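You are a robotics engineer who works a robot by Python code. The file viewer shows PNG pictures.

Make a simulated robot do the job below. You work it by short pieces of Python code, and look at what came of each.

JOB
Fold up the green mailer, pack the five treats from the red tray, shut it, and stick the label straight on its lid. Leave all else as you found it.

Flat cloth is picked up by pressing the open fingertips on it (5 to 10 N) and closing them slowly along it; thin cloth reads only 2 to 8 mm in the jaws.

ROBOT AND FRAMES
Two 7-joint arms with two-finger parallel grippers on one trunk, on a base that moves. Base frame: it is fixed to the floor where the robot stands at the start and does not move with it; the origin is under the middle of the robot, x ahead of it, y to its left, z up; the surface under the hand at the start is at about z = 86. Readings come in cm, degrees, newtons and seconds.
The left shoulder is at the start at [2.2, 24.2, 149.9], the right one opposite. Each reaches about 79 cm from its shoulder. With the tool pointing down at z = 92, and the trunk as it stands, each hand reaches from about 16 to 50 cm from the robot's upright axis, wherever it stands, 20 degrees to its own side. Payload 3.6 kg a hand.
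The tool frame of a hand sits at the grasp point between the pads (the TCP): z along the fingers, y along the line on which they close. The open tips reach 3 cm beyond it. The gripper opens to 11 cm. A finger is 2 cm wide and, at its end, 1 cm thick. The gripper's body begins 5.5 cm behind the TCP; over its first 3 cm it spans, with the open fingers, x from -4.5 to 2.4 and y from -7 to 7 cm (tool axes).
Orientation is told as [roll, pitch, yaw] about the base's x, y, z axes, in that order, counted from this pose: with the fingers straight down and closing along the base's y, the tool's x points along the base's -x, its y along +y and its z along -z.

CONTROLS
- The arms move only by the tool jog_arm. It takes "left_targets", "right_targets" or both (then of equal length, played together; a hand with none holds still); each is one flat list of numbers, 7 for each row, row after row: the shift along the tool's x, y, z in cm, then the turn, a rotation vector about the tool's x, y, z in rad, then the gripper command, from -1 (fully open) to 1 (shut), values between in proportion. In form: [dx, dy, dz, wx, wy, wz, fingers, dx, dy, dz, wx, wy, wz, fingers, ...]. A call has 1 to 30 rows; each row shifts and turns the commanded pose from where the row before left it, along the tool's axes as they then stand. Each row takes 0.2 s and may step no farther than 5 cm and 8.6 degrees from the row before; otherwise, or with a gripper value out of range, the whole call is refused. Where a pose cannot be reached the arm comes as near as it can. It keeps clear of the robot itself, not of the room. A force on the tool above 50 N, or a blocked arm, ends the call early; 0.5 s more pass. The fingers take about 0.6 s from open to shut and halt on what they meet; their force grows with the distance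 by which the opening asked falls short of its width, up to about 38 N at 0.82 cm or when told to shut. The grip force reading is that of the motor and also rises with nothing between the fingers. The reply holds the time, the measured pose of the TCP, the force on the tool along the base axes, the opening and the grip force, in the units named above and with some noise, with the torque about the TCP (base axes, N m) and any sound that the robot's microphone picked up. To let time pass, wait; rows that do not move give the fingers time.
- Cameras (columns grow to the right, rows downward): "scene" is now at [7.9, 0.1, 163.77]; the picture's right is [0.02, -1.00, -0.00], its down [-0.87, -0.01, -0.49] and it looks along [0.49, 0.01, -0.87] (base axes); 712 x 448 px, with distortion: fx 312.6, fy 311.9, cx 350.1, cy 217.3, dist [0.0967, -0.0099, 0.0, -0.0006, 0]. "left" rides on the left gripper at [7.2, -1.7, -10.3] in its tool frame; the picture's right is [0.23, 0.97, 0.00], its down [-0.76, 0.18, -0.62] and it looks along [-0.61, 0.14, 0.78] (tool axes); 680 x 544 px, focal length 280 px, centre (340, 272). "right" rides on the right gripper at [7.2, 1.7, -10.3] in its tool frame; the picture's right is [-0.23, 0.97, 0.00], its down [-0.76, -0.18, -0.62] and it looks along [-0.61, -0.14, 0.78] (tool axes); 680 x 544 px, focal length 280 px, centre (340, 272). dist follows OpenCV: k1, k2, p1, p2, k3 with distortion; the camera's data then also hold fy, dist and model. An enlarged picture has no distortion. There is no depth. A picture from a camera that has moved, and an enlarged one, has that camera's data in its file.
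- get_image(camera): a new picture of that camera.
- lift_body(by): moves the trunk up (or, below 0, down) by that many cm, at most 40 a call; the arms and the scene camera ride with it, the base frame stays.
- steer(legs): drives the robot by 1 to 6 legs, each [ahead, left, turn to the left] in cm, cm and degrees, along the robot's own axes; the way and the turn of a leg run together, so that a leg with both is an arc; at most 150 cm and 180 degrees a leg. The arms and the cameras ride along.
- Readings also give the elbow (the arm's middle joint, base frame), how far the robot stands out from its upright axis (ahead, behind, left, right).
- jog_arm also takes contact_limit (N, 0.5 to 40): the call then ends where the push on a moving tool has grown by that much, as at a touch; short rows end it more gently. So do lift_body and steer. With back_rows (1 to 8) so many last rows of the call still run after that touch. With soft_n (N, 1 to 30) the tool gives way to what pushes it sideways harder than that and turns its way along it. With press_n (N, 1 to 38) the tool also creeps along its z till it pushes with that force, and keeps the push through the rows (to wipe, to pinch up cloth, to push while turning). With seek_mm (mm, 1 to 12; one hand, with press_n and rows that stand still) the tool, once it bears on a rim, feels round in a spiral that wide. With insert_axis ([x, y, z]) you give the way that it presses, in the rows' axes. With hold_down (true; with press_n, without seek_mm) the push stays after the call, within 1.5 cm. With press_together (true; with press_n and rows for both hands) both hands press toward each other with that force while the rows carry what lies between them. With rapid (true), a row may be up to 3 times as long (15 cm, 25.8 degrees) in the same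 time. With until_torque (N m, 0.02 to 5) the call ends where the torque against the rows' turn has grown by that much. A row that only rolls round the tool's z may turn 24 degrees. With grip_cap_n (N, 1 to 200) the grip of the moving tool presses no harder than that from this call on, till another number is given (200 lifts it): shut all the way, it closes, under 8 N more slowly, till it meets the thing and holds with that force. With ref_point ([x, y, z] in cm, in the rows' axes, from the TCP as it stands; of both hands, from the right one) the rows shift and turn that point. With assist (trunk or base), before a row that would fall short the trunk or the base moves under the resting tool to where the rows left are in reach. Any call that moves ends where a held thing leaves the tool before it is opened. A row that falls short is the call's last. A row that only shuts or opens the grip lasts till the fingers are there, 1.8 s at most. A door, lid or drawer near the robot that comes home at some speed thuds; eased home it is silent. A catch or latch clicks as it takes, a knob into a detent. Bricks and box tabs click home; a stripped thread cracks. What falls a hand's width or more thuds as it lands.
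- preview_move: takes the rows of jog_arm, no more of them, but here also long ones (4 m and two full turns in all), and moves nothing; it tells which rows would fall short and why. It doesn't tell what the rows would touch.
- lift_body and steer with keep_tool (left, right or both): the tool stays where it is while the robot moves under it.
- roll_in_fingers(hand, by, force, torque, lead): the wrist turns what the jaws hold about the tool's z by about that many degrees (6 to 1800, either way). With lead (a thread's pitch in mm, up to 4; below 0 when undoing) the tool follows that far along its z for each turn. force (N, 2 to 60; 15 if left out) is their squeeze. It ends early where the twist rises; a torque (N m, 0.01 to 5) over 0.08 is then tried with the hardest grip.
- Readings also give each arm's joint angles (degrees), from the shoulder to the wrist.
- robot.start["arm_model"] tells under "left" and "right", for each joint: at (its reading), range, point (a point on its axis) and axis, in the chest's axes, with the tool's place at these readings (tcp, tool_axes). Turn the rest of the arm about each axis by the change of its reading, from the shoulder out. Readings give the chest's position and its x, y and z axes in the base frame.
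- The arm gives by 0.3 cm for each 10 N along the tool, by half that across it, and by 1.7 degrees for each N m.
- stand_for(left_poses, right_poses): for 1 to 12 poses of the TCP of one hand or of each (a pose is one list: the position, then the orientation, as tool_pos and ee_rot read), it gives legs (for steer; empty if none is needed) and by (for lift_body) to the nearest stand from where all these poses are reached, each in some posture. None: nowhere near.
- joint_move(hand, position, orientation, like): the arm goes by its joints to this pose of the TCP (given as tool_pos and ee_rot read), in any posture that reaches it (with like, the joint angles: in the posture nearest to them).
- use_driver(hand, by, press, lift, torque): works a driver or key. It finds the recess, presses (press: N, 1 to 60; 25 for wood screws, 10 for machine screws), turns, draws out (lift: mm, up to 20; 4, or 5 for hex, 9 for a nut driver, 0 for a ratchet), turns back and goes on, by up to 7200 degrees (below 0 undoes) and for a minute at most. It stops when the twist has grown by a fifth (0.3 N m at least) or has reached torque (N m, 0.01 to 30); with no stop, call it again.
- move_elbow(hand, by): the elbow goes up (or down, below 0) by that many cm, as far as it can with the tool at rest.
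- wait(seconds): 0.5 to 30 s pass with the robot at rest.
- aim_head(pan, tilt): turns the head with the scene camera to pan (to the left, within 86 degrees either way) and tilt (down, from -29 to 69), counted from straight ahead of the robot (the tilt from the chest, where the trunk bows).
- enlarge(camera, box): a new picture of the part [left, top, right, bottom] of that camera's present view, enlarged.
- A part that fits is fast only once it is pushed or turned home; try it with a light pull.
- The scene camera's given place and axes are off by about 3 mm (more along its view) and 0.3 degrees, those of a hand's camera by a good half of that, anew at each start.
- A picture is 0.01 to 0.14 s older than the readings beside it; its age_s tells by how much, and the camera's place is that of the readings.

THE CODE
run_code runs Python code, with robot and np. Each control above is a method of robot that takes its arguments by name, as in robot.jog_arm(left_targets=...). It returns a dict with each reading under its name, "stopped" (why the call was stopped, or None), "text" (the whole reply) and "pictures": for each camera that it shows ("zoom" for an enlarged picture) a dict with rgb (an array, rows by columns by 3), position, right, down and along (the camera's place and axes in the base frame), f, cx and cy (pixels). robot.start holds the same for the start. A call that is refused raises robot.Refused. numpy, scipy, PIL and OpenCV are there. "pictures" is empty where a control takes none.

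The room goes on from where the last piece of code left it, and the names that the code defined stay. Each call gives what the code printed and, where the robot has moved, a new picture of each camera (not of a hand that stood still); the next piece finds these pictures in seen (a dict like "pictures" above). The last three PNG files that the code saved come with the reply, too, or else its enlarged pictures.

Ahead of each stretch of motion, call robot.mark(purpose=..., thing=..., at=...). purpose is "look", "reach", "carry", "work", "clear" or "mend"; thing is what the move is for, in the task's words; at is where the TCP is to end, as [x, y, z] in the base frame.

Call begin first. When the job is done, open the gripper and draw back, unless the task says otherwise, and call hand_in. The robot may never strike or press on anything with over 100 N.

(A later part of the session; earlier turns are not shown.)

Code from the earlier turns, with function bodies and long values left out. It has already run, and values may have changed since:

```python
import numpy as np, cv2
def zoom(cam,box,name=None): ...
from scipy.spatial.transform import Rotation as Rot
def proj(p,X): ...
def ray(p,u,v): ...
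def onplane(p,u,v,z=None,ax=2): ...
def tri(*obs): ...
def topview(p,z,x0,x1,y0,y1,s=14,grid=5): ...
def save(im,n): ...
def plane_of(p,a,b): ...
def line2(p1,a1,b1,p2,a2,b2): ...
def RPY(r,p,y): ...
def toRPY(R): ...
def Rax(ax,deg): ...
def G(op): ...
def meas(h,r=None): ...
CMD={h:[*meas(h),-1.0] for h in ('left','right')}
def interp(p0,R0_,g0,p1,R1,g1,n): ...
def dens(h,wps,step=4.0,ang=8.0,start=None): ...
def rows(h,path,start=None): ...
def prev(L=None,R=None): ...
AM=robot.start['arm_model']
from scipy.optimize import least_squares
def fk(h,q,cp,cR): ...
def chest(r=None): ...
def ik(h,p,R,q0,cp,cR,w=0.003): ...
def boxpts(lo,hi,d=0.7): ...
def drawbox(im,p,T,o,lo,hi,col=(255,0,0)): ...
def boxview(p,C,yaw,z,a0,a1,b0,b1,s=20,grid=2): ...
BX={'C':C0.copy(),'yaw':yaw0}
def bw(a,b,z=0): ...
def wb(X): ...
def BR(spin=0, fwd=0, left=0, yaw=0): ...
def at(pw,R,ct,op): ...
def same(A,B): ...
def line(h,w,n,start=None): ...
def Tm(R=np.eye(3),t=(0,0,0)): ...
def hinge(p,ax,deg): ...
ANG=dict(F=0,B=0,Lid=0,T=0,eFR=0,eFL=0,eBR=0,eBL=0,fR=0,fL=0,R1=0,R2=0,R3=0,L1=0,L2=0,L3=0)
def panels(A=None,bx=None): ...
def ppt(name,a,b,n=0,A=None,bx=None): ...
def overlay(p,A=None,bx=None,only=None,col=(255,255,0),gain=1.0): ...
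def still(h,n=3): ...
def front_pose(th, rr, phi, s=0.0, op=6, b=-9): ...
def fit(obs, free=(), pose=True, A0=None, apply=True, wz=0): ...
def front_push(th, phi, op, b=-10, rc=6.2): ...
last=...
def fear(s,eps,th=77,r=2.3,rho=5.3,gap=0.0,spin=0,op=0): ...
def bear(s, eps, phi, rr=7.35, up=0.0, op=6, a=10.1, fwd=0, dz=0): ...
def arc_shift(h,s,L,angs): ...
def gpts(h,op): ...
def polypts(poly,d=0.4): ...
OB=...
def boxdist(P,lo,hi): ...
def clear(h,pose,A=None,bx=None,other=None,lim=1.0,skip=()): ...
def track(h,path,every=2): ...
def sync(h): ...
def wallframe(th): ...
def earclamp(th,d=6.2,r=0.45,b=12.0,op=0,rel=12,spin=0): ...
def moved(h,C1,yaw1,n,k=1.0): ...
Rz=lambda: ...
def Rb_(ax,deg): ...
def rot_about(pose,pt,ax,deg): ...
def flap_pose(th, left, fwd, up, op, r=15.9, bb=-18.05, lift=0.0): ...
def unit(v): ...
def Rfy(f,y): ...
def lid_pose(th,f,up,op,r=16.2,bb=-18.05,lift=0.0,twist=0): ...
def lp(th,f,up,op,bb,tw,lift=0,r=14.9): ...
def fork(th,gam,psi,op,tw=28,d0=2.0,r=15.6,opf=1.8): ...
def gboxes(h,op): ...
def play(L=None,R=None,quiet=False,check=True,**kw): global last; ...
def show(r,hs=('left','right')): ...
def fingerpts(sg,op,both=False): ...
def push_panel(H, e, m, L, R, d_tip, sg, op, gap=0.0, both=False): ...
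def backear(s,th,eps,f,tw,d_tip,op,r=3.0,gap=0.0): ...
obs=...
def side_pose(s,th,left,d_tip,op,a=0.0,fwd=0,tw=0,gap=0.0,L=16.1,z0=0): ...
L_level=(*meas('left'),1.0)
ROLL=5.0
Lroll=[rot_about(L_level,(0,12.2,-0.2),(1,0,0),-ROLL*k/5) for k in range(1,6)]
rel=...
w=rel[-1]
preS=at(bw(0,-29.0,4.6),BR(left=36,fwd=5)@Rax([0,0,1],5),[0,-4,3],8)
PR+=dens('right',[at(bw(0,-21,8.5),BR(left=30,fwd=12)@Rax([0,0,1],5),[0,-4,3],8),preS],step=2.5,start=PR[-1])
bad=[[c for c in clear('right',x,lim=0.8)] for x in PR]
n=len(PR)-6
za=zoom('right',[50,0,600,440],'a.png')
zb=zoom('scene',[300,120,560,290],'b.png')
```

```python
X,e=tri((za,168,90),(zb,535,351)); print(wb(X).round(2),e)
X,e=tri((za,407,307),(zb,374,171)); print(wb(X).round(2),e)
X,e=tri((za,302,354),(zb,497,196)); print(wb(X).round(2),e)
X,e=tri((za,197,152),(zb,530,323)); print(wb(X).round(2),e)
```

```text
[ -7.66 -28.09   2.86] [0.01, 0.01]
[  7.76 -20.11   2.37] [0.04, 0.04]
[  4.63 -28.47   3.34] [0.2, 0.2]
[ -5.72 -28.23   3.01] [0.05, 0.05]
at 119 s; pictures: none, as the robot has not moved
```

```python
BX['C']=np.array([39.25,3.3,86.22]); BX['yaw']=2.9
RS=BR(left=38,fwd=5)@Rax([0,0,1],5)
i0=at(bw(0,-28.75,2.95),RS,[0,-4,3-2.5],8); i1=at(bw(0,-28.15,2.95),RS,[0,-4,3-2.5],8)
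print(clear('right',i0,lim=1.5,skip=('R3',)))
r=play(R=dens('right',[i0,i1],step=1.3),quiet=True)
SS=[(14,42,14.4,8),(24,44,13.9,8),(36,44,13.4,7.5),(50,42,13.0,7),(64,38,12.8,6.5),(77,33,12.8,6),(87,28,12.8,6)]
SP=[side_pose(-1,th,l,d,op,fwd=5,tw=5) for th,l,d,op in SS]
robot.mark(purpose='work',thing='right side panel of the green mailer',at=[float(v) for v in SP[-1][0]])
r=play(Lroll[::-1][1:]+[L_level],line('right',SP[0],5),quiet=True)
r=play(L=still('left',3),press_n=20,hold_down=True); CMD['left'][2]=1.0
PR=dens('right',SP[1:],step=1.4)
print([[c for c in clear('right',x,A={'R1':s[0]},lim=0.8) if c[1]!='R3'] for x,s in zip(SP,SS)])
r=play(R=PR+[PR[-1]]*2); show(r,['left'])
za=zoom('right',[50,0,600,440],'a.png')
zb=zoom('scene',[230,100,530,290],'b.png')
```

```text
[('f-', 'table', 0.5)]
t 122.4 stopped: None
  left [36.39, 14.93, 89.52] [0.0, -12.1, 1.3] F [-3.8, 2.1, 18.4] T [0.05, 0.19, -0.01] op 0.24 gf 37.9 elb [7.63, 23.52, 95.72]
[[], [], [], [], [], [], []]
t 126.5 stopped: None
  right [39.79, -8.28, 102.22] [27.6, -2.8, -2.1] F [-0.3, -0.3, -0.6] T [0.02, 0.05, -0.01] op 5.96 gf 0.1 elb [27.53, -43.42, 117.21]
t 126.5 stopped: None
  left [36.4, 14.92, 89.52] [0.0, -12.1, 1.3] F [-3.1, 1.9, 17.8] T [0.02, 0.25, -0.04] op 0.24 gf 37.9 elb [7.63, 23.52, 95.72]
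at 127 s; pictures: scene, right, left, a.png, b.png
```

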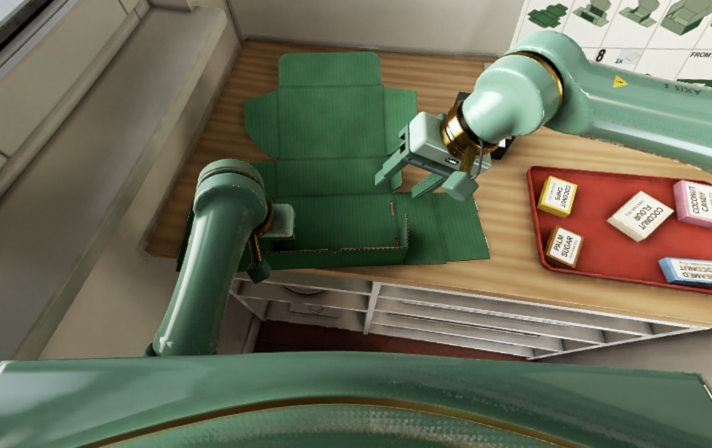

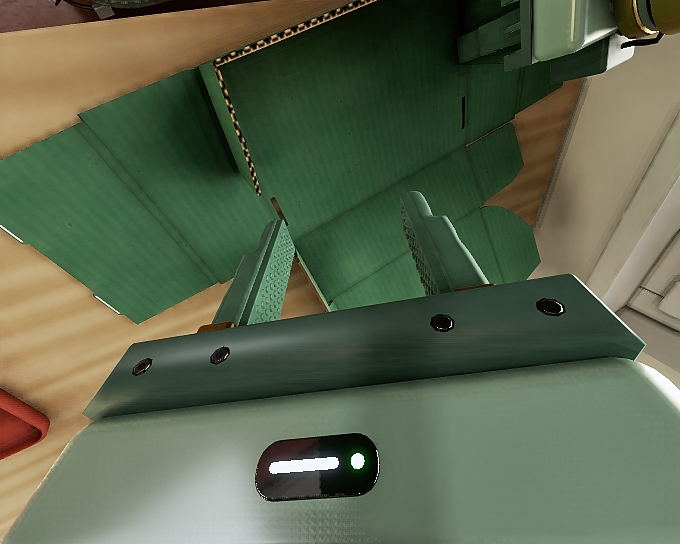

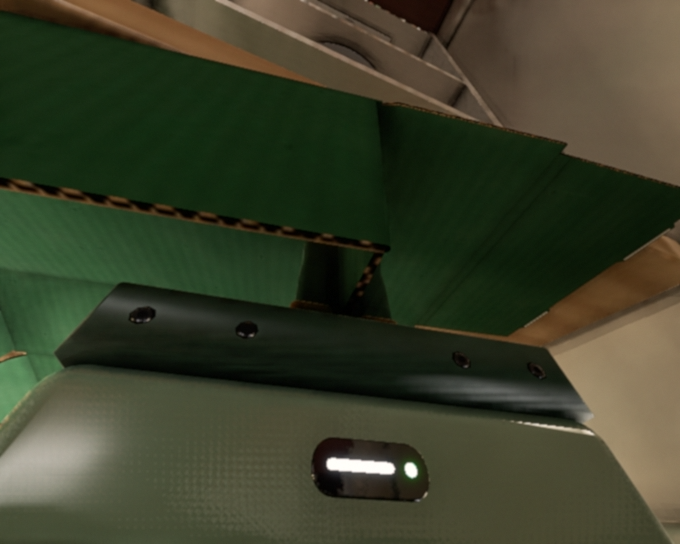

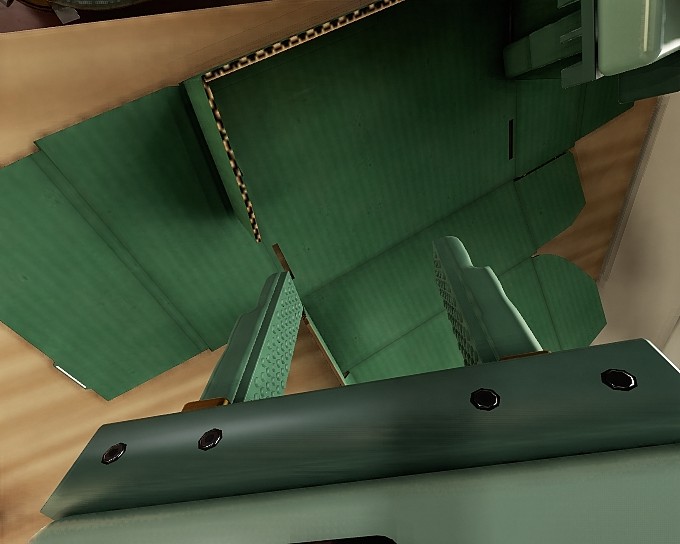

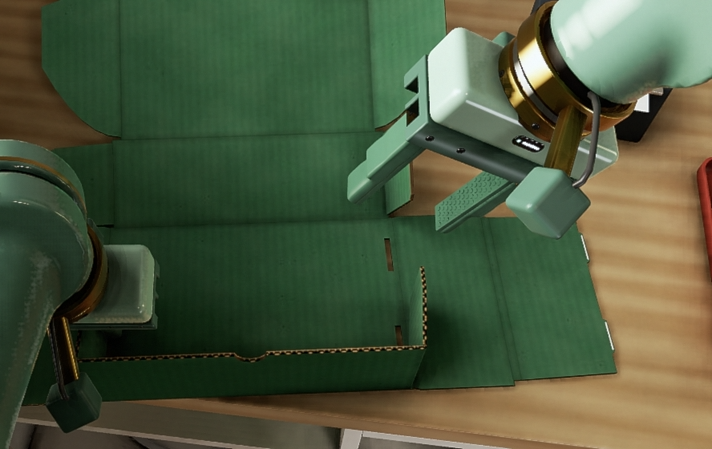

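```python
zc=zoom('scene',[200,20,530,300])
RH=BR(fwd=8); wR=at(bw(0.5,-4.5,0.6),RH,[1,0,3],8)
PR=dens('right',[at(bw(0.5,-5,6),BR(fwd=8,left=6),[1,0,3],8),wR],step=2.5)
print([c for x in PR for c in clear('right',x,A={'R1':0},other=CMD['left'],lim=1.5) if c[1] not in('base','table')])
robot.mark(purpose='reach',thing='green mailer',at=[float(v) for v in wR[0]])
r=play(R=PR,quiet=True)
p,R,g=CMD['right']
r=play(R=[(p+[0,0,-0.3],R,g),(p+[0,0,-0.6],R,g)]+[(p+[0,0,-0.6],R,g)]*2,press_n=26,hold_down=True); CMD['right'][2]=G(8)
sync('left'); p,R=meas('left')
robot.mark(purpose='clear',thing='front left ear of the green mailer',at=[float(v) for v in p+Rz()@[5,0.5,1.5]])
PL=[(p,R,1.0),(p+[0,0,0.1],R,G(1.2)),(p+Rz()@[0.2,0.3,0.6],R,G(3)),(p+Rz()@[2,0.5,1.4],R,G(4)),(p+Rz()@[4.5,0.8,2.0],R,G(5))]
r=play(PL)
zb=zoom('scene',[200,20,530,300],'b.png')
zl=zoom('left',[150,100,650,500],'a.png')
```

```text
[]
t 129.6 stopped: None
  right [40.87, -1.08, 89.32] [-0.1, -7.9, 2.8] F [-2.8, -4.7, 25.0] T [0.2, 0.22, 0.23] op 7.88 gf 0.2 elb [33.69, -28.83, 115.33]
t 131.2 stopped: None
  left [40.79, 15.98, 91.31] [-0.1, -12.0, 1.3] F [0.5, -0.2, 0.8] T [0.04, 0.02, 0.02] op 5.0 gf 0.0 elb [11.89, 22.03, 96.28]
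at 131 s; pictures: scene, right, left, b.png, a.png
```

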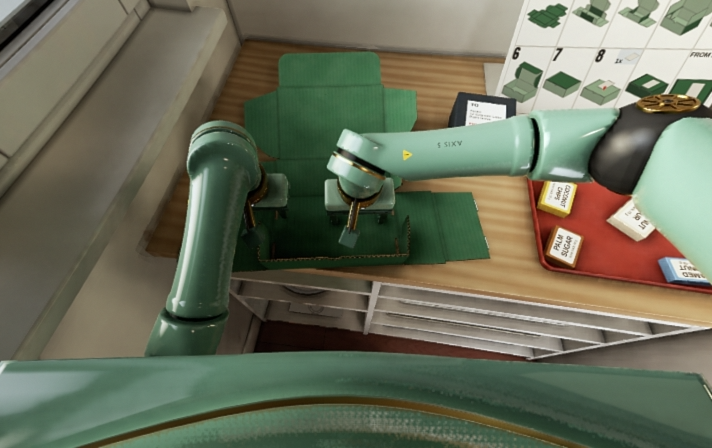

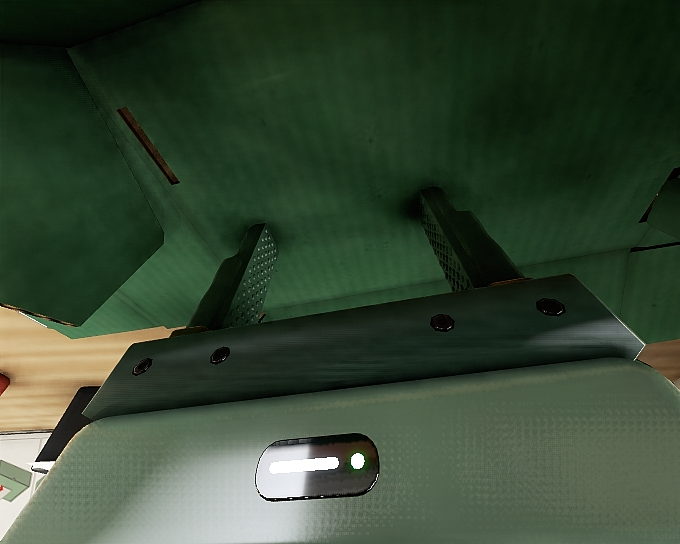

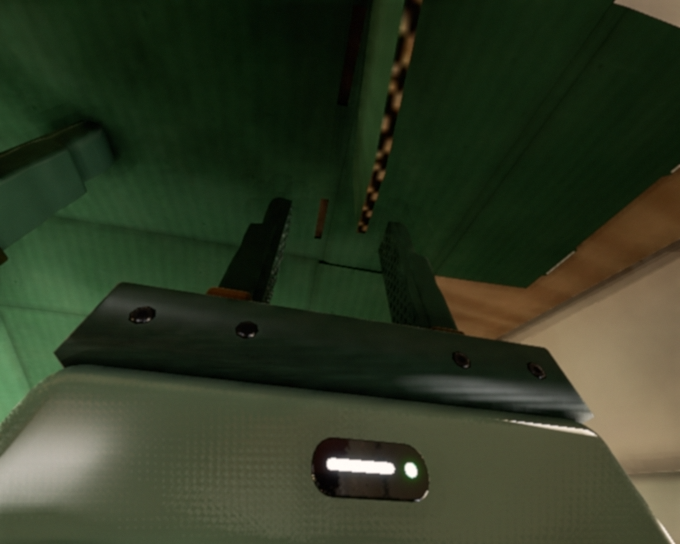

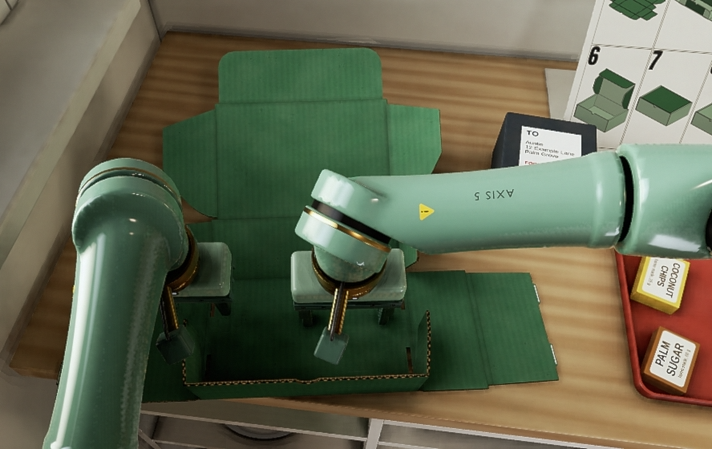

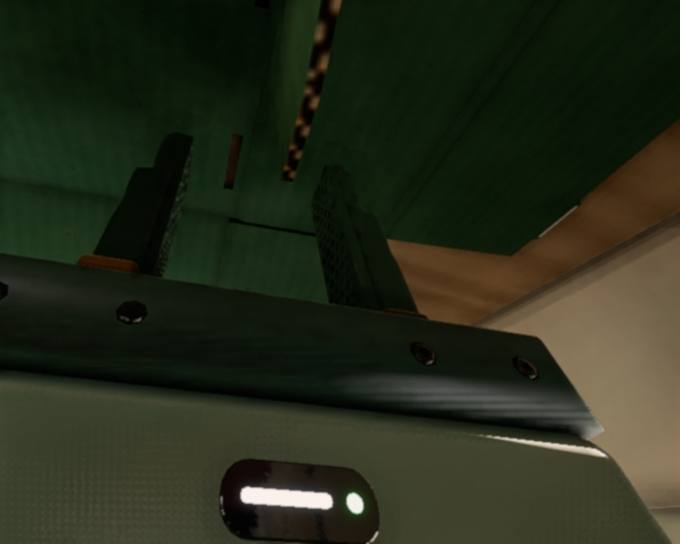

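```python
obs=[(zb,487,388,'base',-8,-20.15),(zb,463,270,'base',8,-20.15),(zb,529,273,'base',7.25,-28.3),(zb,558,380,'base',-7.25,-28.3),(zb,217,102,'Lid',31.15,11.2),(zb,385,99,'Lid',31.15,-11.2),(zb,427,375,'F',-15.6,-12),(zb,185,384,'F',-15.6,12),(zb,428,312,'eFR',-13.75,-19.3),(zb,218,218,'B',15.75,11.2),(zb,163,127,'fL',28.05,18.1),(zb,439,108,'fR',28.05,-18.1),(zl,288,179,'eFL',-13.75,19.3),(zl,230,220,'base',8.05,12),(zl,512,255,'base',7.25,28.3)]
fit(obs,['B','Lid','F','fR','eFL','eFR'],A0={'B':25,'Lid':0,'F':77})
```

```text
C [39.49  3.54 86.22] yaw 3.1 {'B': np.float64(23.3), 'Lid': np.float64(0.8), 'F': np.float64(79.1), 'fR': np.float64(28.4), 'eFL': np.float64(85.7), 'eFR': np.float64(80.8)} res [0.09 0.21 0.04 0.11 0.16 0.25 0.09 0.21 0.04 0.02 0.05 0.03 0.07 0.26
 0.24]
at 131 s; pictures: none, as the robot has not moved
```

```python
SL=[(23.3,0,(0.36,-0.42,-0.83),0,6.72,11,4.7),(30,9,(0.38,-0.45,-0.81),0,6.3,10.5,4.6),(37,24,(0.40,-0.48,-0.78),0,5.6,10,4.4),(41,46,(0.42,-0.48,-0.77),0,5.2,9,4.0),(41,70,(0.42,-0.44,-0.79),0,5.2,7.5,3.5),(38,95,(0.42,-0.38,-0.82),0,5.2,6.5,3.1),(35,120,(0.42,-0.33,-0.84),0,5.2,6,3),(32,142,(0.42,-0.3,-0.85),0,5.2,5.5,3),(29,156,(0.42,-0.3,-0.85),0,5.2,5.5,3),(27,163,(0.42,-0.3,-0.85),0,5.2,5.5,3)]
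EL=[backear(1,*s) for s in SL]
w=EL[0]
start=(w[0]+Rz()@[0,1.0,0],w[1],w[2]); above=(start[0]+Rz()@[0,0.2,0]-2.8*w[1][:,2]+[0,0,0.3],w[1],w[2])
PA=dens('left',[above,(*start,1.0)],step=2.5); PB=dens('left',EL,step=1.3,start=PA[-1])
print([c for x in PA+PB[:1] for c in clear('left',x,lim=0.9,other=CMD['right'])])
print([c for x in PA+PB for c in clear('left',x,lim=3,other=CMD['right']) if c[1]=='sill' or c[1][0]=='o'])
prev(L=PA+PB); track('left',PA+PB,3)
```

```text
[('f+', 'table', 0.7), ('f+', 'table', 0.0), ('f+', 'eBL', 0.0), ('f+', 'table', 0.0)]
[('u+', 'sill', 2.6), ('body', 'sill', 2.1), ('body', 'sill', 2.2), ('body', 'sill', 2.4), ('body', 'sill', 2.7), ('body', 'o.body', 2.8), ('u-', 'o.body', 2.9), ('body', 'o.body', 2.0), ('u-', 'o.body', 2.9), ('body', 'o.body', 1.7), ('u-', 'o.body', 2.8), ('body', 'o.body', 1.3), ('u-', 'o.body', 2.9), ('body', 'o.body', 1.2)]
every row is in reach
0 [  14.    1.  -10.  115.   59. -139.   66.] 0.0 elbow [13. 24. 96.] wrist [ 38.  19. 110.]
3 [  19.    6.    4.  107.   71. -120.   45.] 0.0 elbow [15. 28. 97.] wrist [ 41.  29. 110.]
6 [  18.    5.    3.  103.   67. -114.   40.] 0.0 elbow [15. 27. 97.] wrist [ 42.  28. 108.]
9 [  17.    4.    3.  105.   66. -112.   39.] 0.0 elbow [14. 26. 97.] wrist [ 41.  27. 108.]
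12 [  14.    4.    3.  113.   69. -114.   41.] 0.0 elbow [12. 26. 96.] wrist [ 38.  27. 109.]
15 [  11.    2.    0.  119.   67. -117.   45.] 0.0 elbow [11. 25. 96.] wrist [ 36.  25. 110.]
18 [  12.   -1.   -6.  120.   58. -120.   51.] 0.0 elbow [11. 23. 96.] wrist [ 36.  20. 111.]
21 [  14.   -3.  -12.  115.   49. -117.   53.] 0.0 elbow [13. 22. 97.] wrist [ 37.  16. 111.]
24 [  16.   -3.  -15.  110.   45. -111.   52.] 0.0 elbow [13. 21. 97.] wrist [ 39.  15. 109.]
25 [  16.   -3.  -15.  108.   44. -109.   51.] 0.0 elbow [14. 22. 97.] wrist [ 39.  15. 109.]
at 131 s; pictures: scene
```

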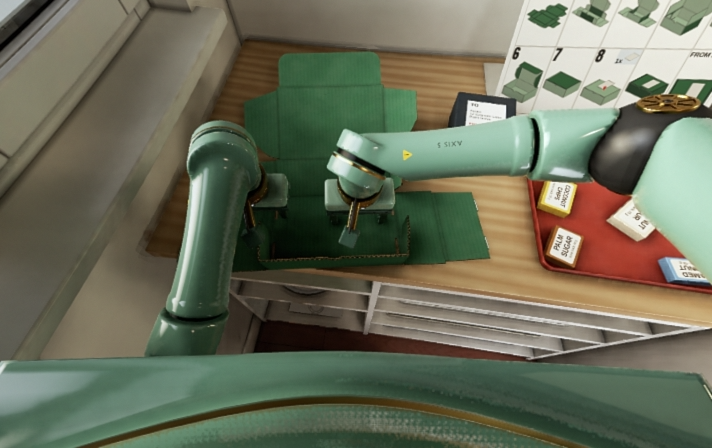

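```python
SL[0]=(23.3,0,(0.36,-0.37,-0.855),0,6.85,11,4.9); SL[1]=(30,9,(0.38,-0.40,-0.83),0,6.4,11,4.7); SL[2]=(37,24,(0.40,-0.43,-0.81),0,5.6,10.5,4.4); SL[3]=(41,46,(0.42,-0.45,-0.79),0,5.2,9,4.0)
EL=[backear(1,*s) for s in SL]
w=EL[0]
start=(w[0]+Rz()@[0,1.0,0],w[1],w[2]); above=(start[0]+Rz()@[0,0.1,0]-2.6*w[1][:,2]+[0,0,0.3],w[1],w[2])
PA=dens('left',[above,(*start,1.0)],step=2.2)
print([c for x in PA+[w] for c in clear('left',x,lim=0.9,other=CMD['right'])])
robot.mark(purpose='reach',thing='back left ear of the green mailer',at=[float(v) for v in w[0]])
r=play(PA[:3])
if r['left_elbow'][1]<28.5: r=play(PA[3:]+[PA[-1]])
zl=zoom('left',[250,100,600,380],'a.png')
```

```text
[('f+', 'table', 0.1), ('f+', 'eBL', 0.1), ('f+', 'table', 0.1)]
t 132.4 stopped: None
  left [45.43, 19.04, 92.93] [-12.9, -18.9, 2.1] F [0.0, 0.0, -0.2] T [0.05, -0.03, 0.0] op 8.55 gf 0.0 elb [14.06, 27.24, 96.78]
t 133.7 stopped: None
  left [49.63, 20.08, 91.22] [-21.8, -23.0, 3.1] F [0.0, -0.1, 0.7] T [0.01, -0.02, -0.02] op 10.99 gf 0.1 elb [15.49, 28.09, 97.76]
at 134 s; pictures: scene, left, a.png
```

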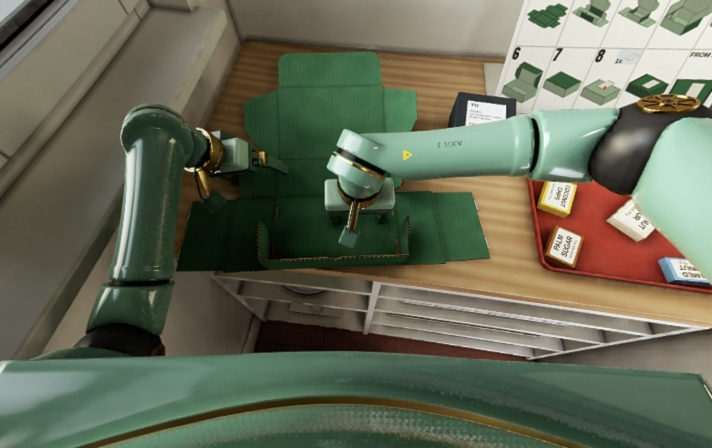

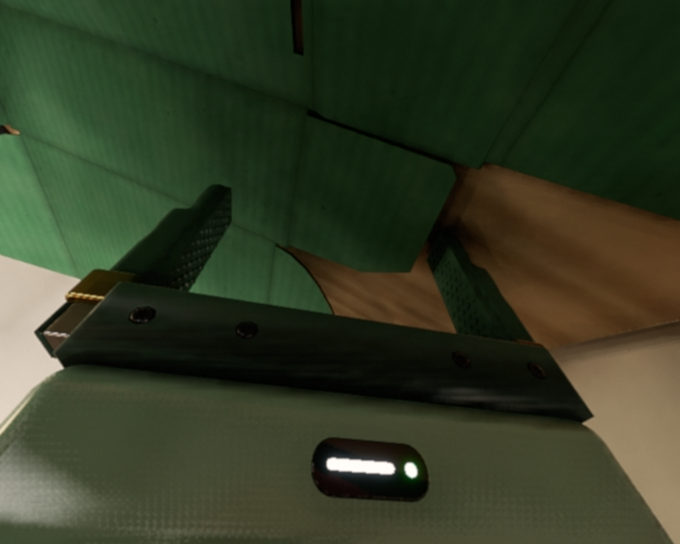

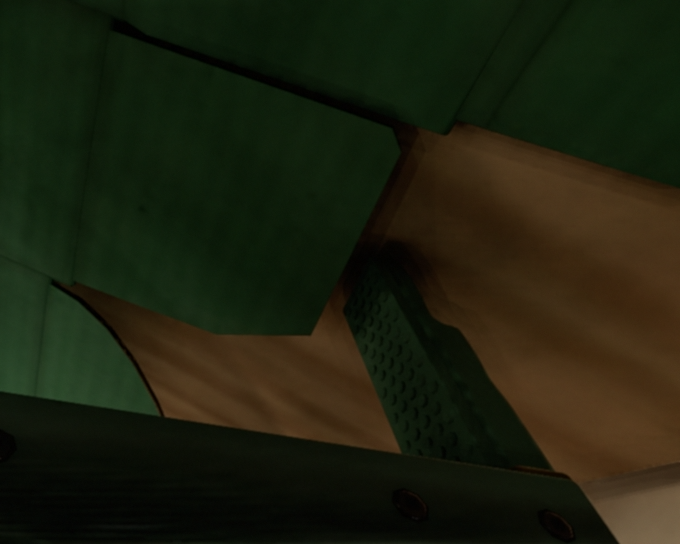

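```python
o,d=ray(zl,312,334); print('corner model',wb(ppt('eBL',13.8,19.3)).round(2),'on ray at same z',wb(onplane(zl,312,334,ppt('eBL',13.8,19.3)[2])).round(2), wb(onplane(zl,400,150,ppt('eBL',8.6,19.3)[2])).round(2))
p,R=meas('left'); print([wb(p+R@[sx,5.5,3]).round(2) for sx in (1,-1)],wb(onplane(zl,345,312,(p+R@[-1,5.5,3])[2])).round(2))
w0=(w[0]+Rz()@[0,-0.15,0],w[1],w[2])
PB=dens('left',[(*w0,0.6)]+EL[1:4],step=0.9)
robot.mark(purpose='work',thing='back left ear of the green mailer',at=[float(v) for v in EL[-1][0]])
r=play(PB)
zl=zoom('left',[200,60,600,380]); save(np.clip(zl['rgb'].astype(float)*2.2,0,255).astype(np.uint8),'a.png')
```

```text
corner model [13.29 19.3   2.33] on ray at same z [13.75 19.27  2.33] [ 8.6  19.18  0.27]
[array([11.98, 19.96,  0.17]), array([13.82, 19.96,  0.95])] [13.98 19.97  0.95]
t 136.1 stopped: None
  left [45.25, 17.49, 95.16] [-26.6, -27.9, 3.1] F [0.6, 1.7, -1.0] T [0.04, 0.0, -0.05] op 9.04 gf 0.2 elb [11.61, 27.71, 96.57]
at 136 s; pictures: scene, left, a.png
```

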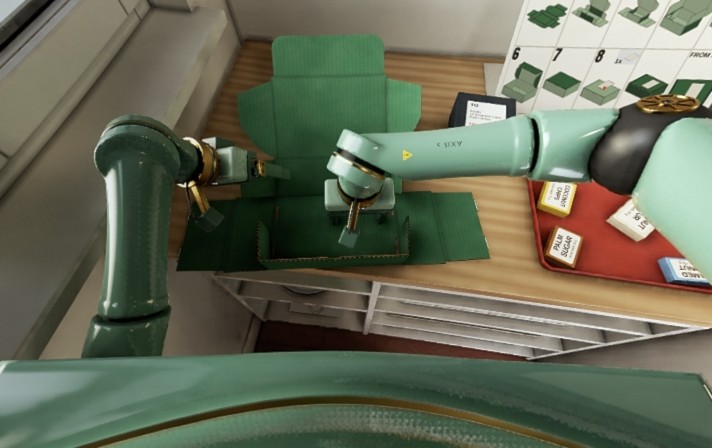

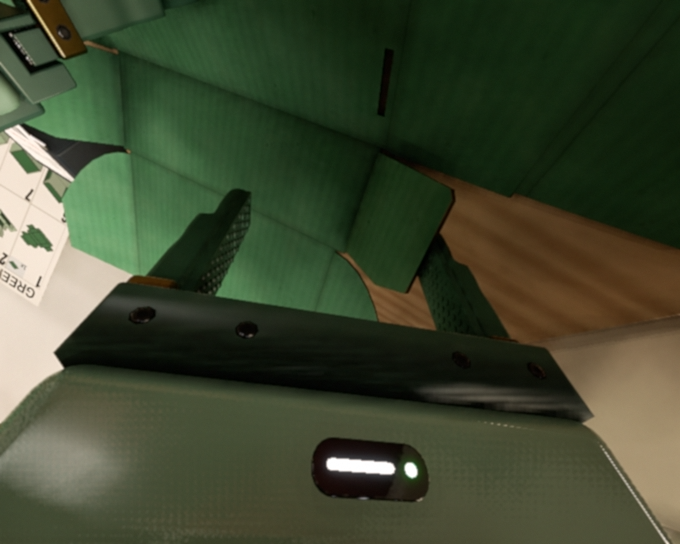

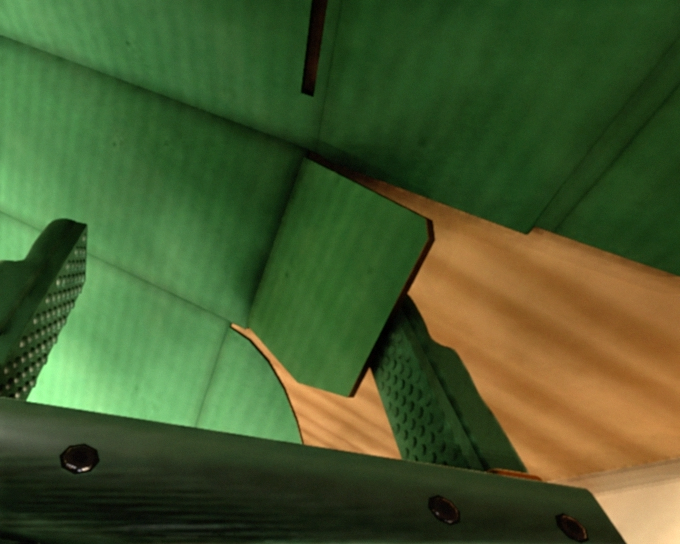

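```python
PB=dens('left',EL[4:],step=1.3)
r=play(PB+[PB[-1]])
zl=zoom('left',[200,60,600,380]); save(np.clip(zl['rgb'].astype(float)*2.2,0,255).astype(np.uint8),'a.png')
zb=zoom('scene',[200,20,530,300],'b.png')
```

```text
t 138.7 stopped: None
  left [47.21, 9.43, 92.13] [-17.6, -26.6, 3.2] F [-0.2, 0.9, 0.7] T [0.06, 0.02, 0.08] op 5.5 gf 0.5 elb [13.83, 23.25, 96.85]
at 139 s; pictures: scene, left, a.png, b.png
```

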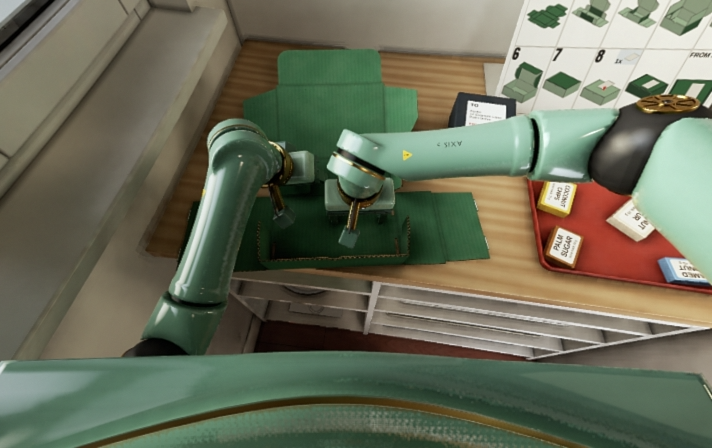

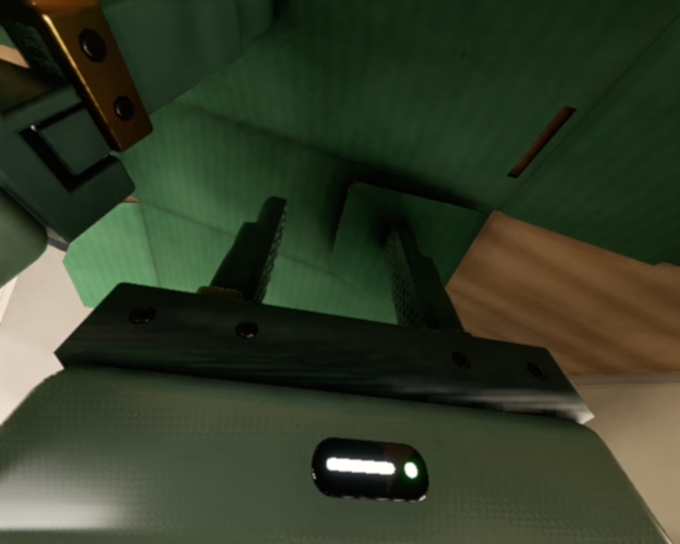

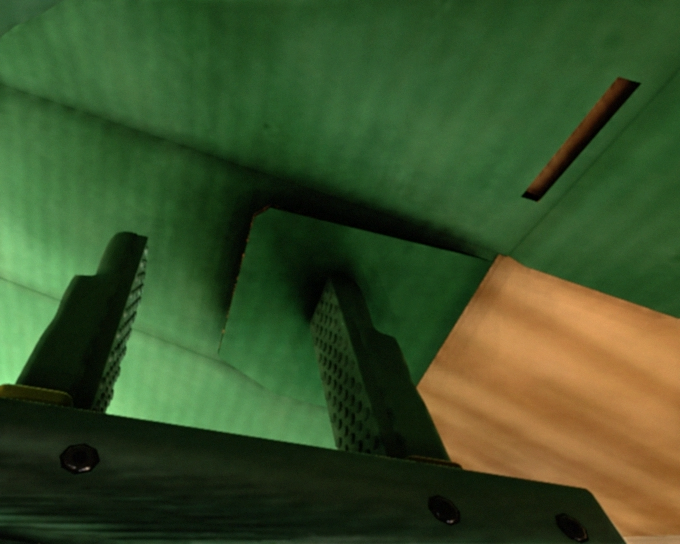

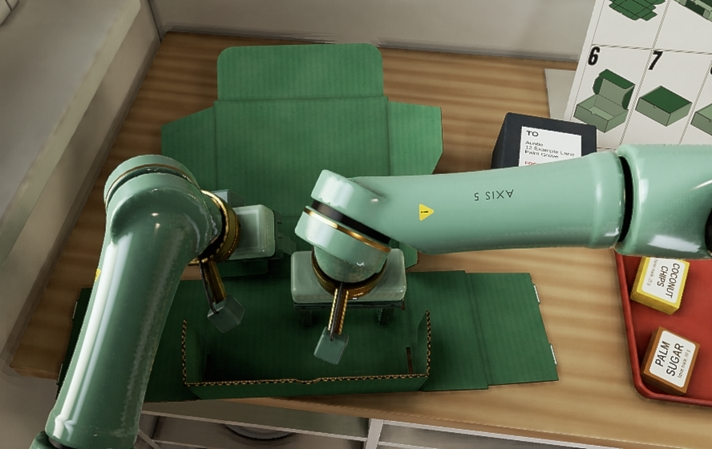

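```python
def bclamp(th,pitch,op=0,b=12.0,r=2.83,d=5.55):
    t=np.radians(th); P=np.array([7.95+r*np.cos(t)-d*np.sin(t),b,-0.1+r*np.sin(t)+d*np.cos(t)])
    return (bw(*P),BR(fwd=pitch),G(op))
rel=[backear(1,*s) for s in [(27,150,(0.42,-0.3,-0.85),0,5.2,5.5,3),(28,128,(0.38,-0.28,-0.88),0,5.2,5.5,2.8),(28,104,(0.3,-0.22,-0.93),0,5.0,5.5,2.6),(28,82,(0.2,-0.12,-0.97),0,4.6,5.5,2.4)]]
wc=bclamp(27,3,4.0,12.5)
PL=dens('left',rel+[wc],step=1.6)
print([c for x in PL for c in clear('left',x,A={'B':27,'eBL':84},lim=1.0,other=CMD['right']) if c[1]!='eBL'],clear('left',wc,A={'B':27,'eBL':84},lim=1.5))
robot.mark(purpose='reach',thing='back left ear of the green mailer',at=[float(v) for v in wc[0]])
r=play(PL)
zl=zoom('left',[150,40,550,360]); save(np.clip(zl['rgb'].astype(float)*2.2,0,255).astype(np.uint8),'a.png')
zb=zoom('scene',[200,20,530,300],'b.png')
```

```text
[] []
t 140.9 stopped: None
  left [46.66, 16.54, 92.34] [-0.3, -3.1, 3.2] F [0.3, -0.1, 0.2] T [0.0, 0.0, -0.04] op 4.0 gf 0.1 elb [19.39, 17.82, 99.77]
at 141 s; pictures: scene, left, a.png, b.png
```

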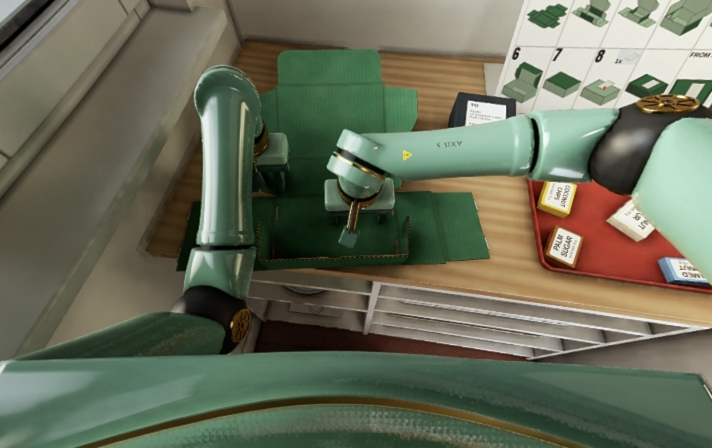

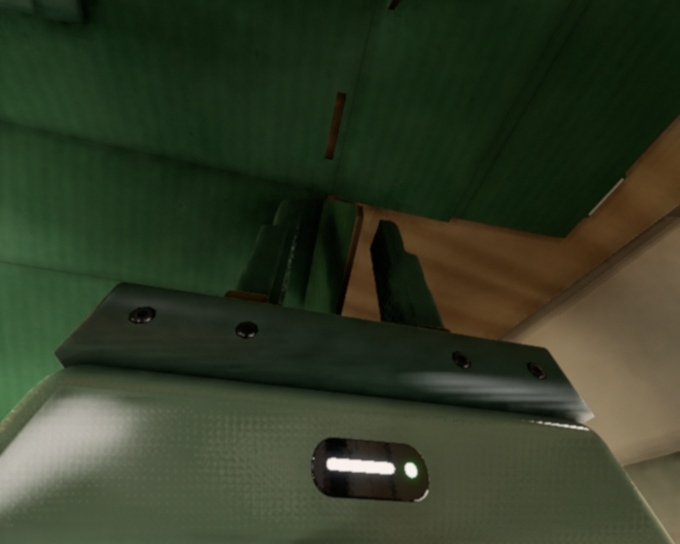

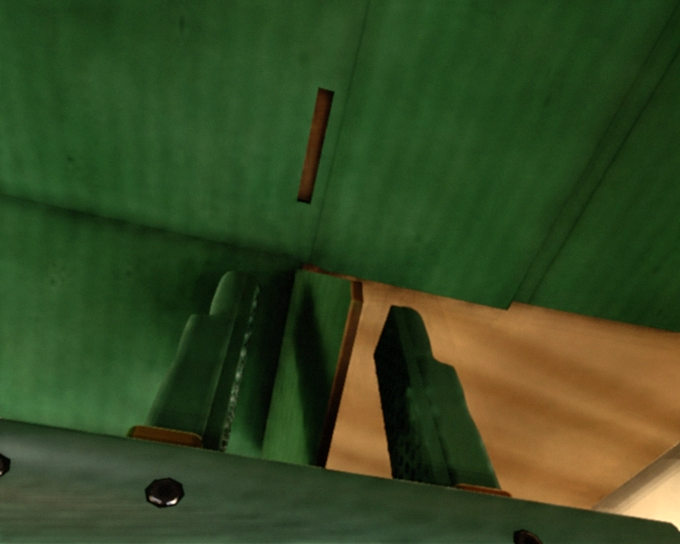

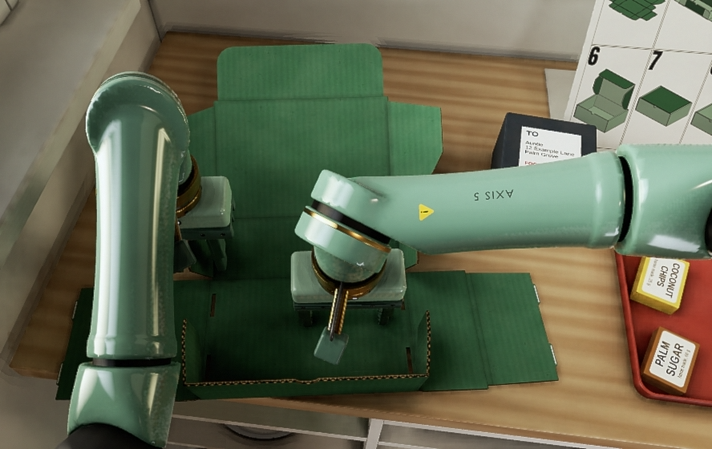

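```python
obs=[(zb,217,99,'Lid',31.15,11.2),(zb,386,96,'Lid',31.15,-11.2),(zl,353,299,'eBL',8.6,19.3),(zl,508,308,'base',8,20.15)]
fit(obs,['B','eBL'],pose=False,A0={'B':26,'eBL':85})
th0=ANG['B']
r=play(R=still('right',2),press_n=36,hold_down=True,quiet=True); CMD['right'][2]=G(8)
w=bclamp(th0,3,0,12.05)
PL=[bclamp(th0,3,2.0,12.3),bclamp(th0,3,0.8,12.1),w,w,w,w,w]
robot.mark(purpose='work',thing='back wall of the green mailer',at=[float(v) for v in bclamp(73,1)[0]])
r=play(PL,grip_cap_n=7)
PL=[bclamp(t,3-2*(t-th0)/(73-th0),0,12.0) for t in np.linspace(th0,73,11)[1:]]
r=play(PL+[PL[-1]]*2); show(r,['right'])
zl=zoom('left',[150,40,550,360]); save(np.clip(zl['rgb'].astype(float)*2.2,0,255).astype(np.uint8),'a.png')
zb=zoom('scene',[200,20,530,300],'b.png')
```

```text
C [39.49  3.54 86.22] yaw 3.1 {'B': np.float64(25.7), 'eBL': np.float64(83.7)} res [0.31 0.23 0.18 0.28]
t 145.0 stopped: None
  left [46.99, 15.95, 92.2] [-0.8, -3.1, 3.1] F [-1.4, -5.2, 1.1] T [-0.23, 0.08, -0.06] op 0.28 gf 9.2 elb [19.49, 17.61, 99.9]
t 146.9 stopped: stopped in row 1 (left hand): the arm was blocked (forearm on something outside); the commanded pose is now the measured one
  left [47.07, 15.82, 92.25] [-0.7, -2.7, 3.0] F [0.5, 0.4, 0.4] T [-0.03, -0.05, -0.07] op 0.31 gf 6.0 elb [22.22, 28.89, 100.83]
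  > the left forearm leant on something, up to 82 N
  > hardest press of base, trunk or arm so far: 58 N
  > stops so far: 1
t 146.9 stopped: stopped in row 1 (left hand): the arm was blocked (forearm on something outside); the commanded pose is now the measured one
  right [41.08, -0.82, 89.43] [-0.1, -7.6, 2.6] F [-1.7, 1.1, 4.6] T [-0.13, 0.1, -0.06] op 7.92 gf 0.0 elb [34.18, -28.55, 115.58]
  > the left forearm leant on something, up to 82 N
  > hardest press of base, trunk or arm so far: 58 N
  > stops so far: 1
at 147 s; hardest press of base, trunk or arm so far: 58 N; pictures: scene, left, a.png, b.png
```

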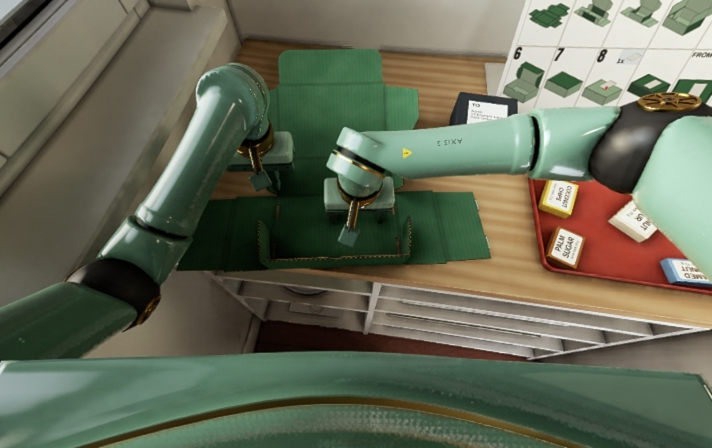

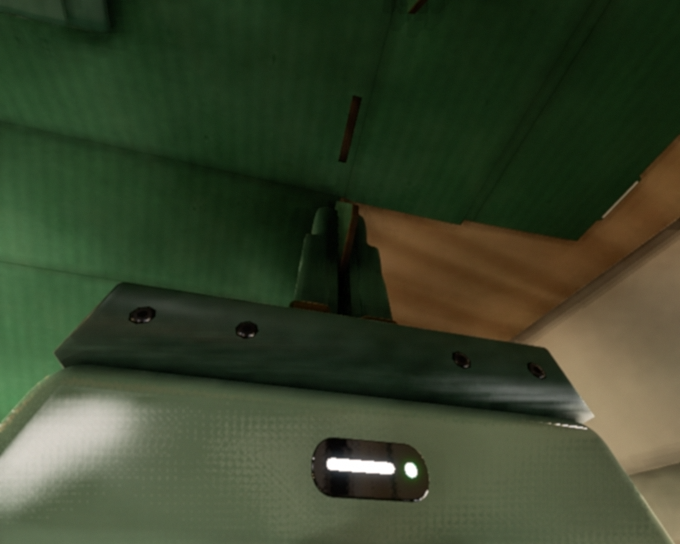

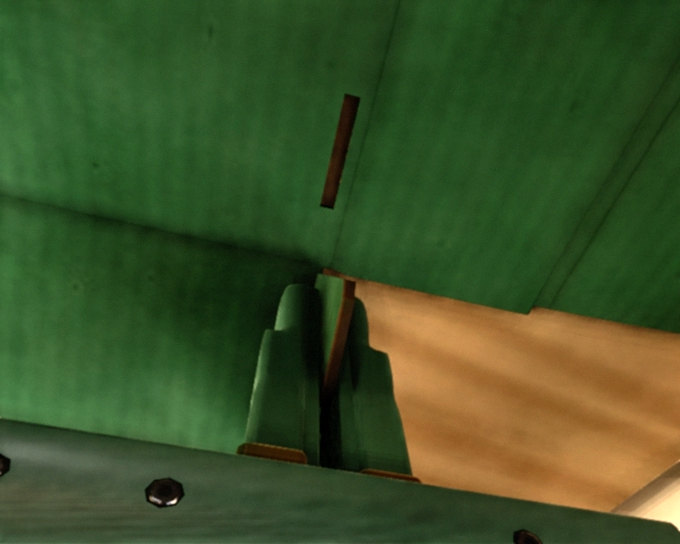

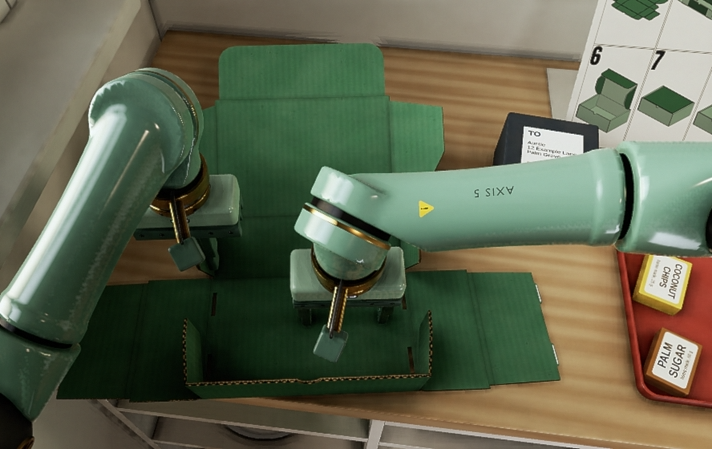

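```python
print(last['left_joint angles'],last['right_joint angles'])
cp,cR=chest()
def swivel_scan(h,pose,cp,cR,q0):
    out=[]
    for j2 in range(-22,60,8):
        lo,hi=np.array(AM[h]['range']).T
        def f(q):
            a,T,_=fk(h,q,cp,cR); return np.r_[a-pose[0],20*Rot.from_matrix(T@pose[1].T).as_rotvec(),0.3*(q[1]-j2)]
        s=least_squares(f,np.clip(q0,lo+.1,hi-.1),bounds=(lo,hi),max_nfev=60)
        print('  ',s.x.round(0),round(np.linalg.norm(f(s.x)[:6]),1),fk(h,s.x,cp,cR)[2][3].round(0))
swivel_scan('left',meas('left'),cp,cR,np.array(last['left_joint angles']))
print('higher, right'); swivel_scan('left',bclamp(68,1),cp+[-2.2,-8,9],np.eye(3)@Rax([0,1,0],2.5),np.array(last['left_joint angles']))
```

```text
[34.1, 11.6, -27.8, 95.7, 85.2, -149.1, 95.5] [74.8, 13.6, -100.6, 95.5, -146.2, 91.3, -121.9]
   [  28.  -22.    7.   95.   36. -148.   55.] 0.0 [ 19.  13. 101.]
   [  28.  -14.   -1.   95.   53. -156.   70.] 0.0 [ 19.  17. 100.]
   [  28.   -6.   -9.   95.   68. -159.   83.] 0.0 [ 20.  21. 100.]
   [  30.    2.  -17.   95.   78. -157.   91.] 0.0 [ 21.  25. 100.]
   [  34.   10.  -26.   95.   84. -151.   95.] 0.0 [ 22.  28. 101.]
   [  39.   18.  -36.   95.   88. -140.   96.] 0.0 [ 24.  32. 103.]
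   [  47.   26.  -50.   95.   91. -127.   96.] 0.0 [ 26.  36. 106.]
   [  66.   34.  -78.   95.   96. -103.   95.] 0.0 [ 29.  39. 114.]
   [ 74.  37. -90.  98.  96. -91.  93.] 1.0 [ 30.  41. 117.]
   [ 74.  40. -90. 101.  95. -88.  92.] 2.2 [ 29.  42. 117.]
   [ 73.  43. -90. 103.  93. -85.  90.] 3.3 [ 28.  43. 118.]
higher, right
   [  22.  -22.   25.   88.   12. -118.   20.] 0.0 [ 15.   6. 109.]
   [  19.  -14.   15.   88.   25. -123.   32.] 0.0 [ 14.  10. 107.]
   [  18.   -6.    6.   88.   37. -126.   42.] 0.0 [ 14.  13. 107.]
   [  17.    2.   -3.   88.   48. -127.   51.] 0.0 [ 14.  17. 106.]
   [  18.   10.  -13.   88.   57. -125.   59.] 0.0 [ 14.  21. 107.]
   [  21.   18.  -23.   88.   64. -121.   65.] 0.0 [ 15.  25. 108.]
   [  26.   26.  -34.   88.   71. -114.   70.] 0.0 [ 16.  29. 110.]
   [  34.   34.  -51.   88.   77. -103.   74.] 0.0 [ 19.  32. 114.]
   [ 59.  41. -90.  88.  86. -79.  78.] 0.1 [ 24.  35. 122.]
   [ 59.  44. -90.  91.  84. -77.  77.] 1.3 [ 23.  36. 122.]
   [ 58.  47. -90.  94.  83. -74.  77.] 2.4 [ 22.  37. 123.]
at 147 s; hardest press of base, trunk or arm so far: 58 N; pictures: none, as the robot has not moved
```

```python
robot.mark(purpose='mend',thing='room for the left arm',at=[float(v) for v in meas('left')[0]])
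r=robot.move_elbow(hand='left',by=-0.8); last=r; show(r)
if not r['stopped'] and r['left_elbow'][1]<27.5:
    r=robot.steer(legs=[[-0.5,-8,0]],keep_tool='both'); last=r; show(r); print(r['robot x, y, heading'])
    if not r['stopped'] and r['left_elbow'][1]<26:
        r=robot.lift_body(by=9,keep_tool='both'); last=r; show(r); print(r['chest position'])
print(r['left_joint angles'],r['right_joint angles'])
```

```text
t 147.4 stopped: None
  left [47.02, 15.79, 92.22] [-0.7, -2.7, 3.1] F [-0.1, 0.6, 1.0] T [-0.04, -0.03, 0.04] op 0.24 gf 6.9 elb [22.38, 28.69, 100.91]
  right [41.04, -0.98, 89.4] [0.0, -7.6, 2.6] F [0.2, 0.4, 4.2] T [-0.08, 0.01, -0.02] op 7.99 gf 0.2 elb [34.18, -28.55, 115.58]
  > the left forearm leant on something, up to 27 N
  > hardest press of base, trunk or arm so far: 58 N
  > stops so far: 1
[33.5, 10.5, -26.5, 95.8, 84.4, -150.1, 95.0] [74.8, 13.6, -100.6, 95.5, -146.3, 91.3, -121.8]
at 147 s; hardest press of base, trunk or arm so far: 58 N; pictures: scene
```

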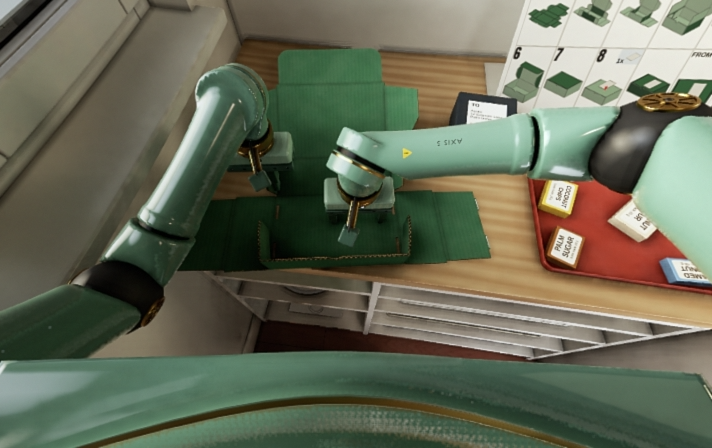

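```python
r=robot.steer(legs=[[0,-2,0]]); last=r; show(r); print(r['robot x, y, heading'])
if not r['stopped']:
    r=robot.steer(legs=[[-0.5,-7,0]],keep_tool='both'); last=r; show(r); print(r['robot x, y, heading'])
print(r['left_joint angles'],r['right_joint angles'])
```

```text
t 148.6 stopped: None
  left [46.95, 13.75, 92.14] [-0.4, -2.7, 3.2] F [0.0, 0.1, 0.7] T [0.01, -0.01, 0.02] op 0.24 gf 6.4 elb [22.11, 26.48, 100.72]
  right [41.13, -3.04, 89.33] [0.0, -7.6, 2.6] F [-0.6, -0.7, 5.2] T [0.12, 0.06, 0.07] op 7.98 gf 0.1 elb [34.19, -30.7, 115.49]
  > hardest press of base, trunk or arm so far: 58 N
  > stops so far: 1
[-0.13, -2.16, -0.1]
t 150.7 stopped: None
  left [46.96, 13.63, 92.21] [-0.7, -2.8, 3.1] F [-0.1, -0.7, 2.7] T [-0.06, 0.02, 0.03] op 0.24 gf 6.7 elb [20.7, 23.33, 101.17]
  right [41.13, -3.05, 89.34] [0.0, -7.7, 2.6] F [-0.8, 0.1, 0.0] T [0.03, 0.05, 0.03] op 7.99 gf 0.0 elb [33.49, -30.97, 115.44]
  > hardest press of base, trunk or arm so far: 58 N
  > stops so far: 1
[-0.57, -8.88, 0.2]
[31.7, 17.3, -20.1, 96.6, 86.0, -147.9, 86.4] [74.6, 0.6, -100.4, 82.2, -144.0, 91.4, -122.4]
at 151 s; hardest press of base, trunk or arm so far: 58 N; pictures: scene, right, left
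```

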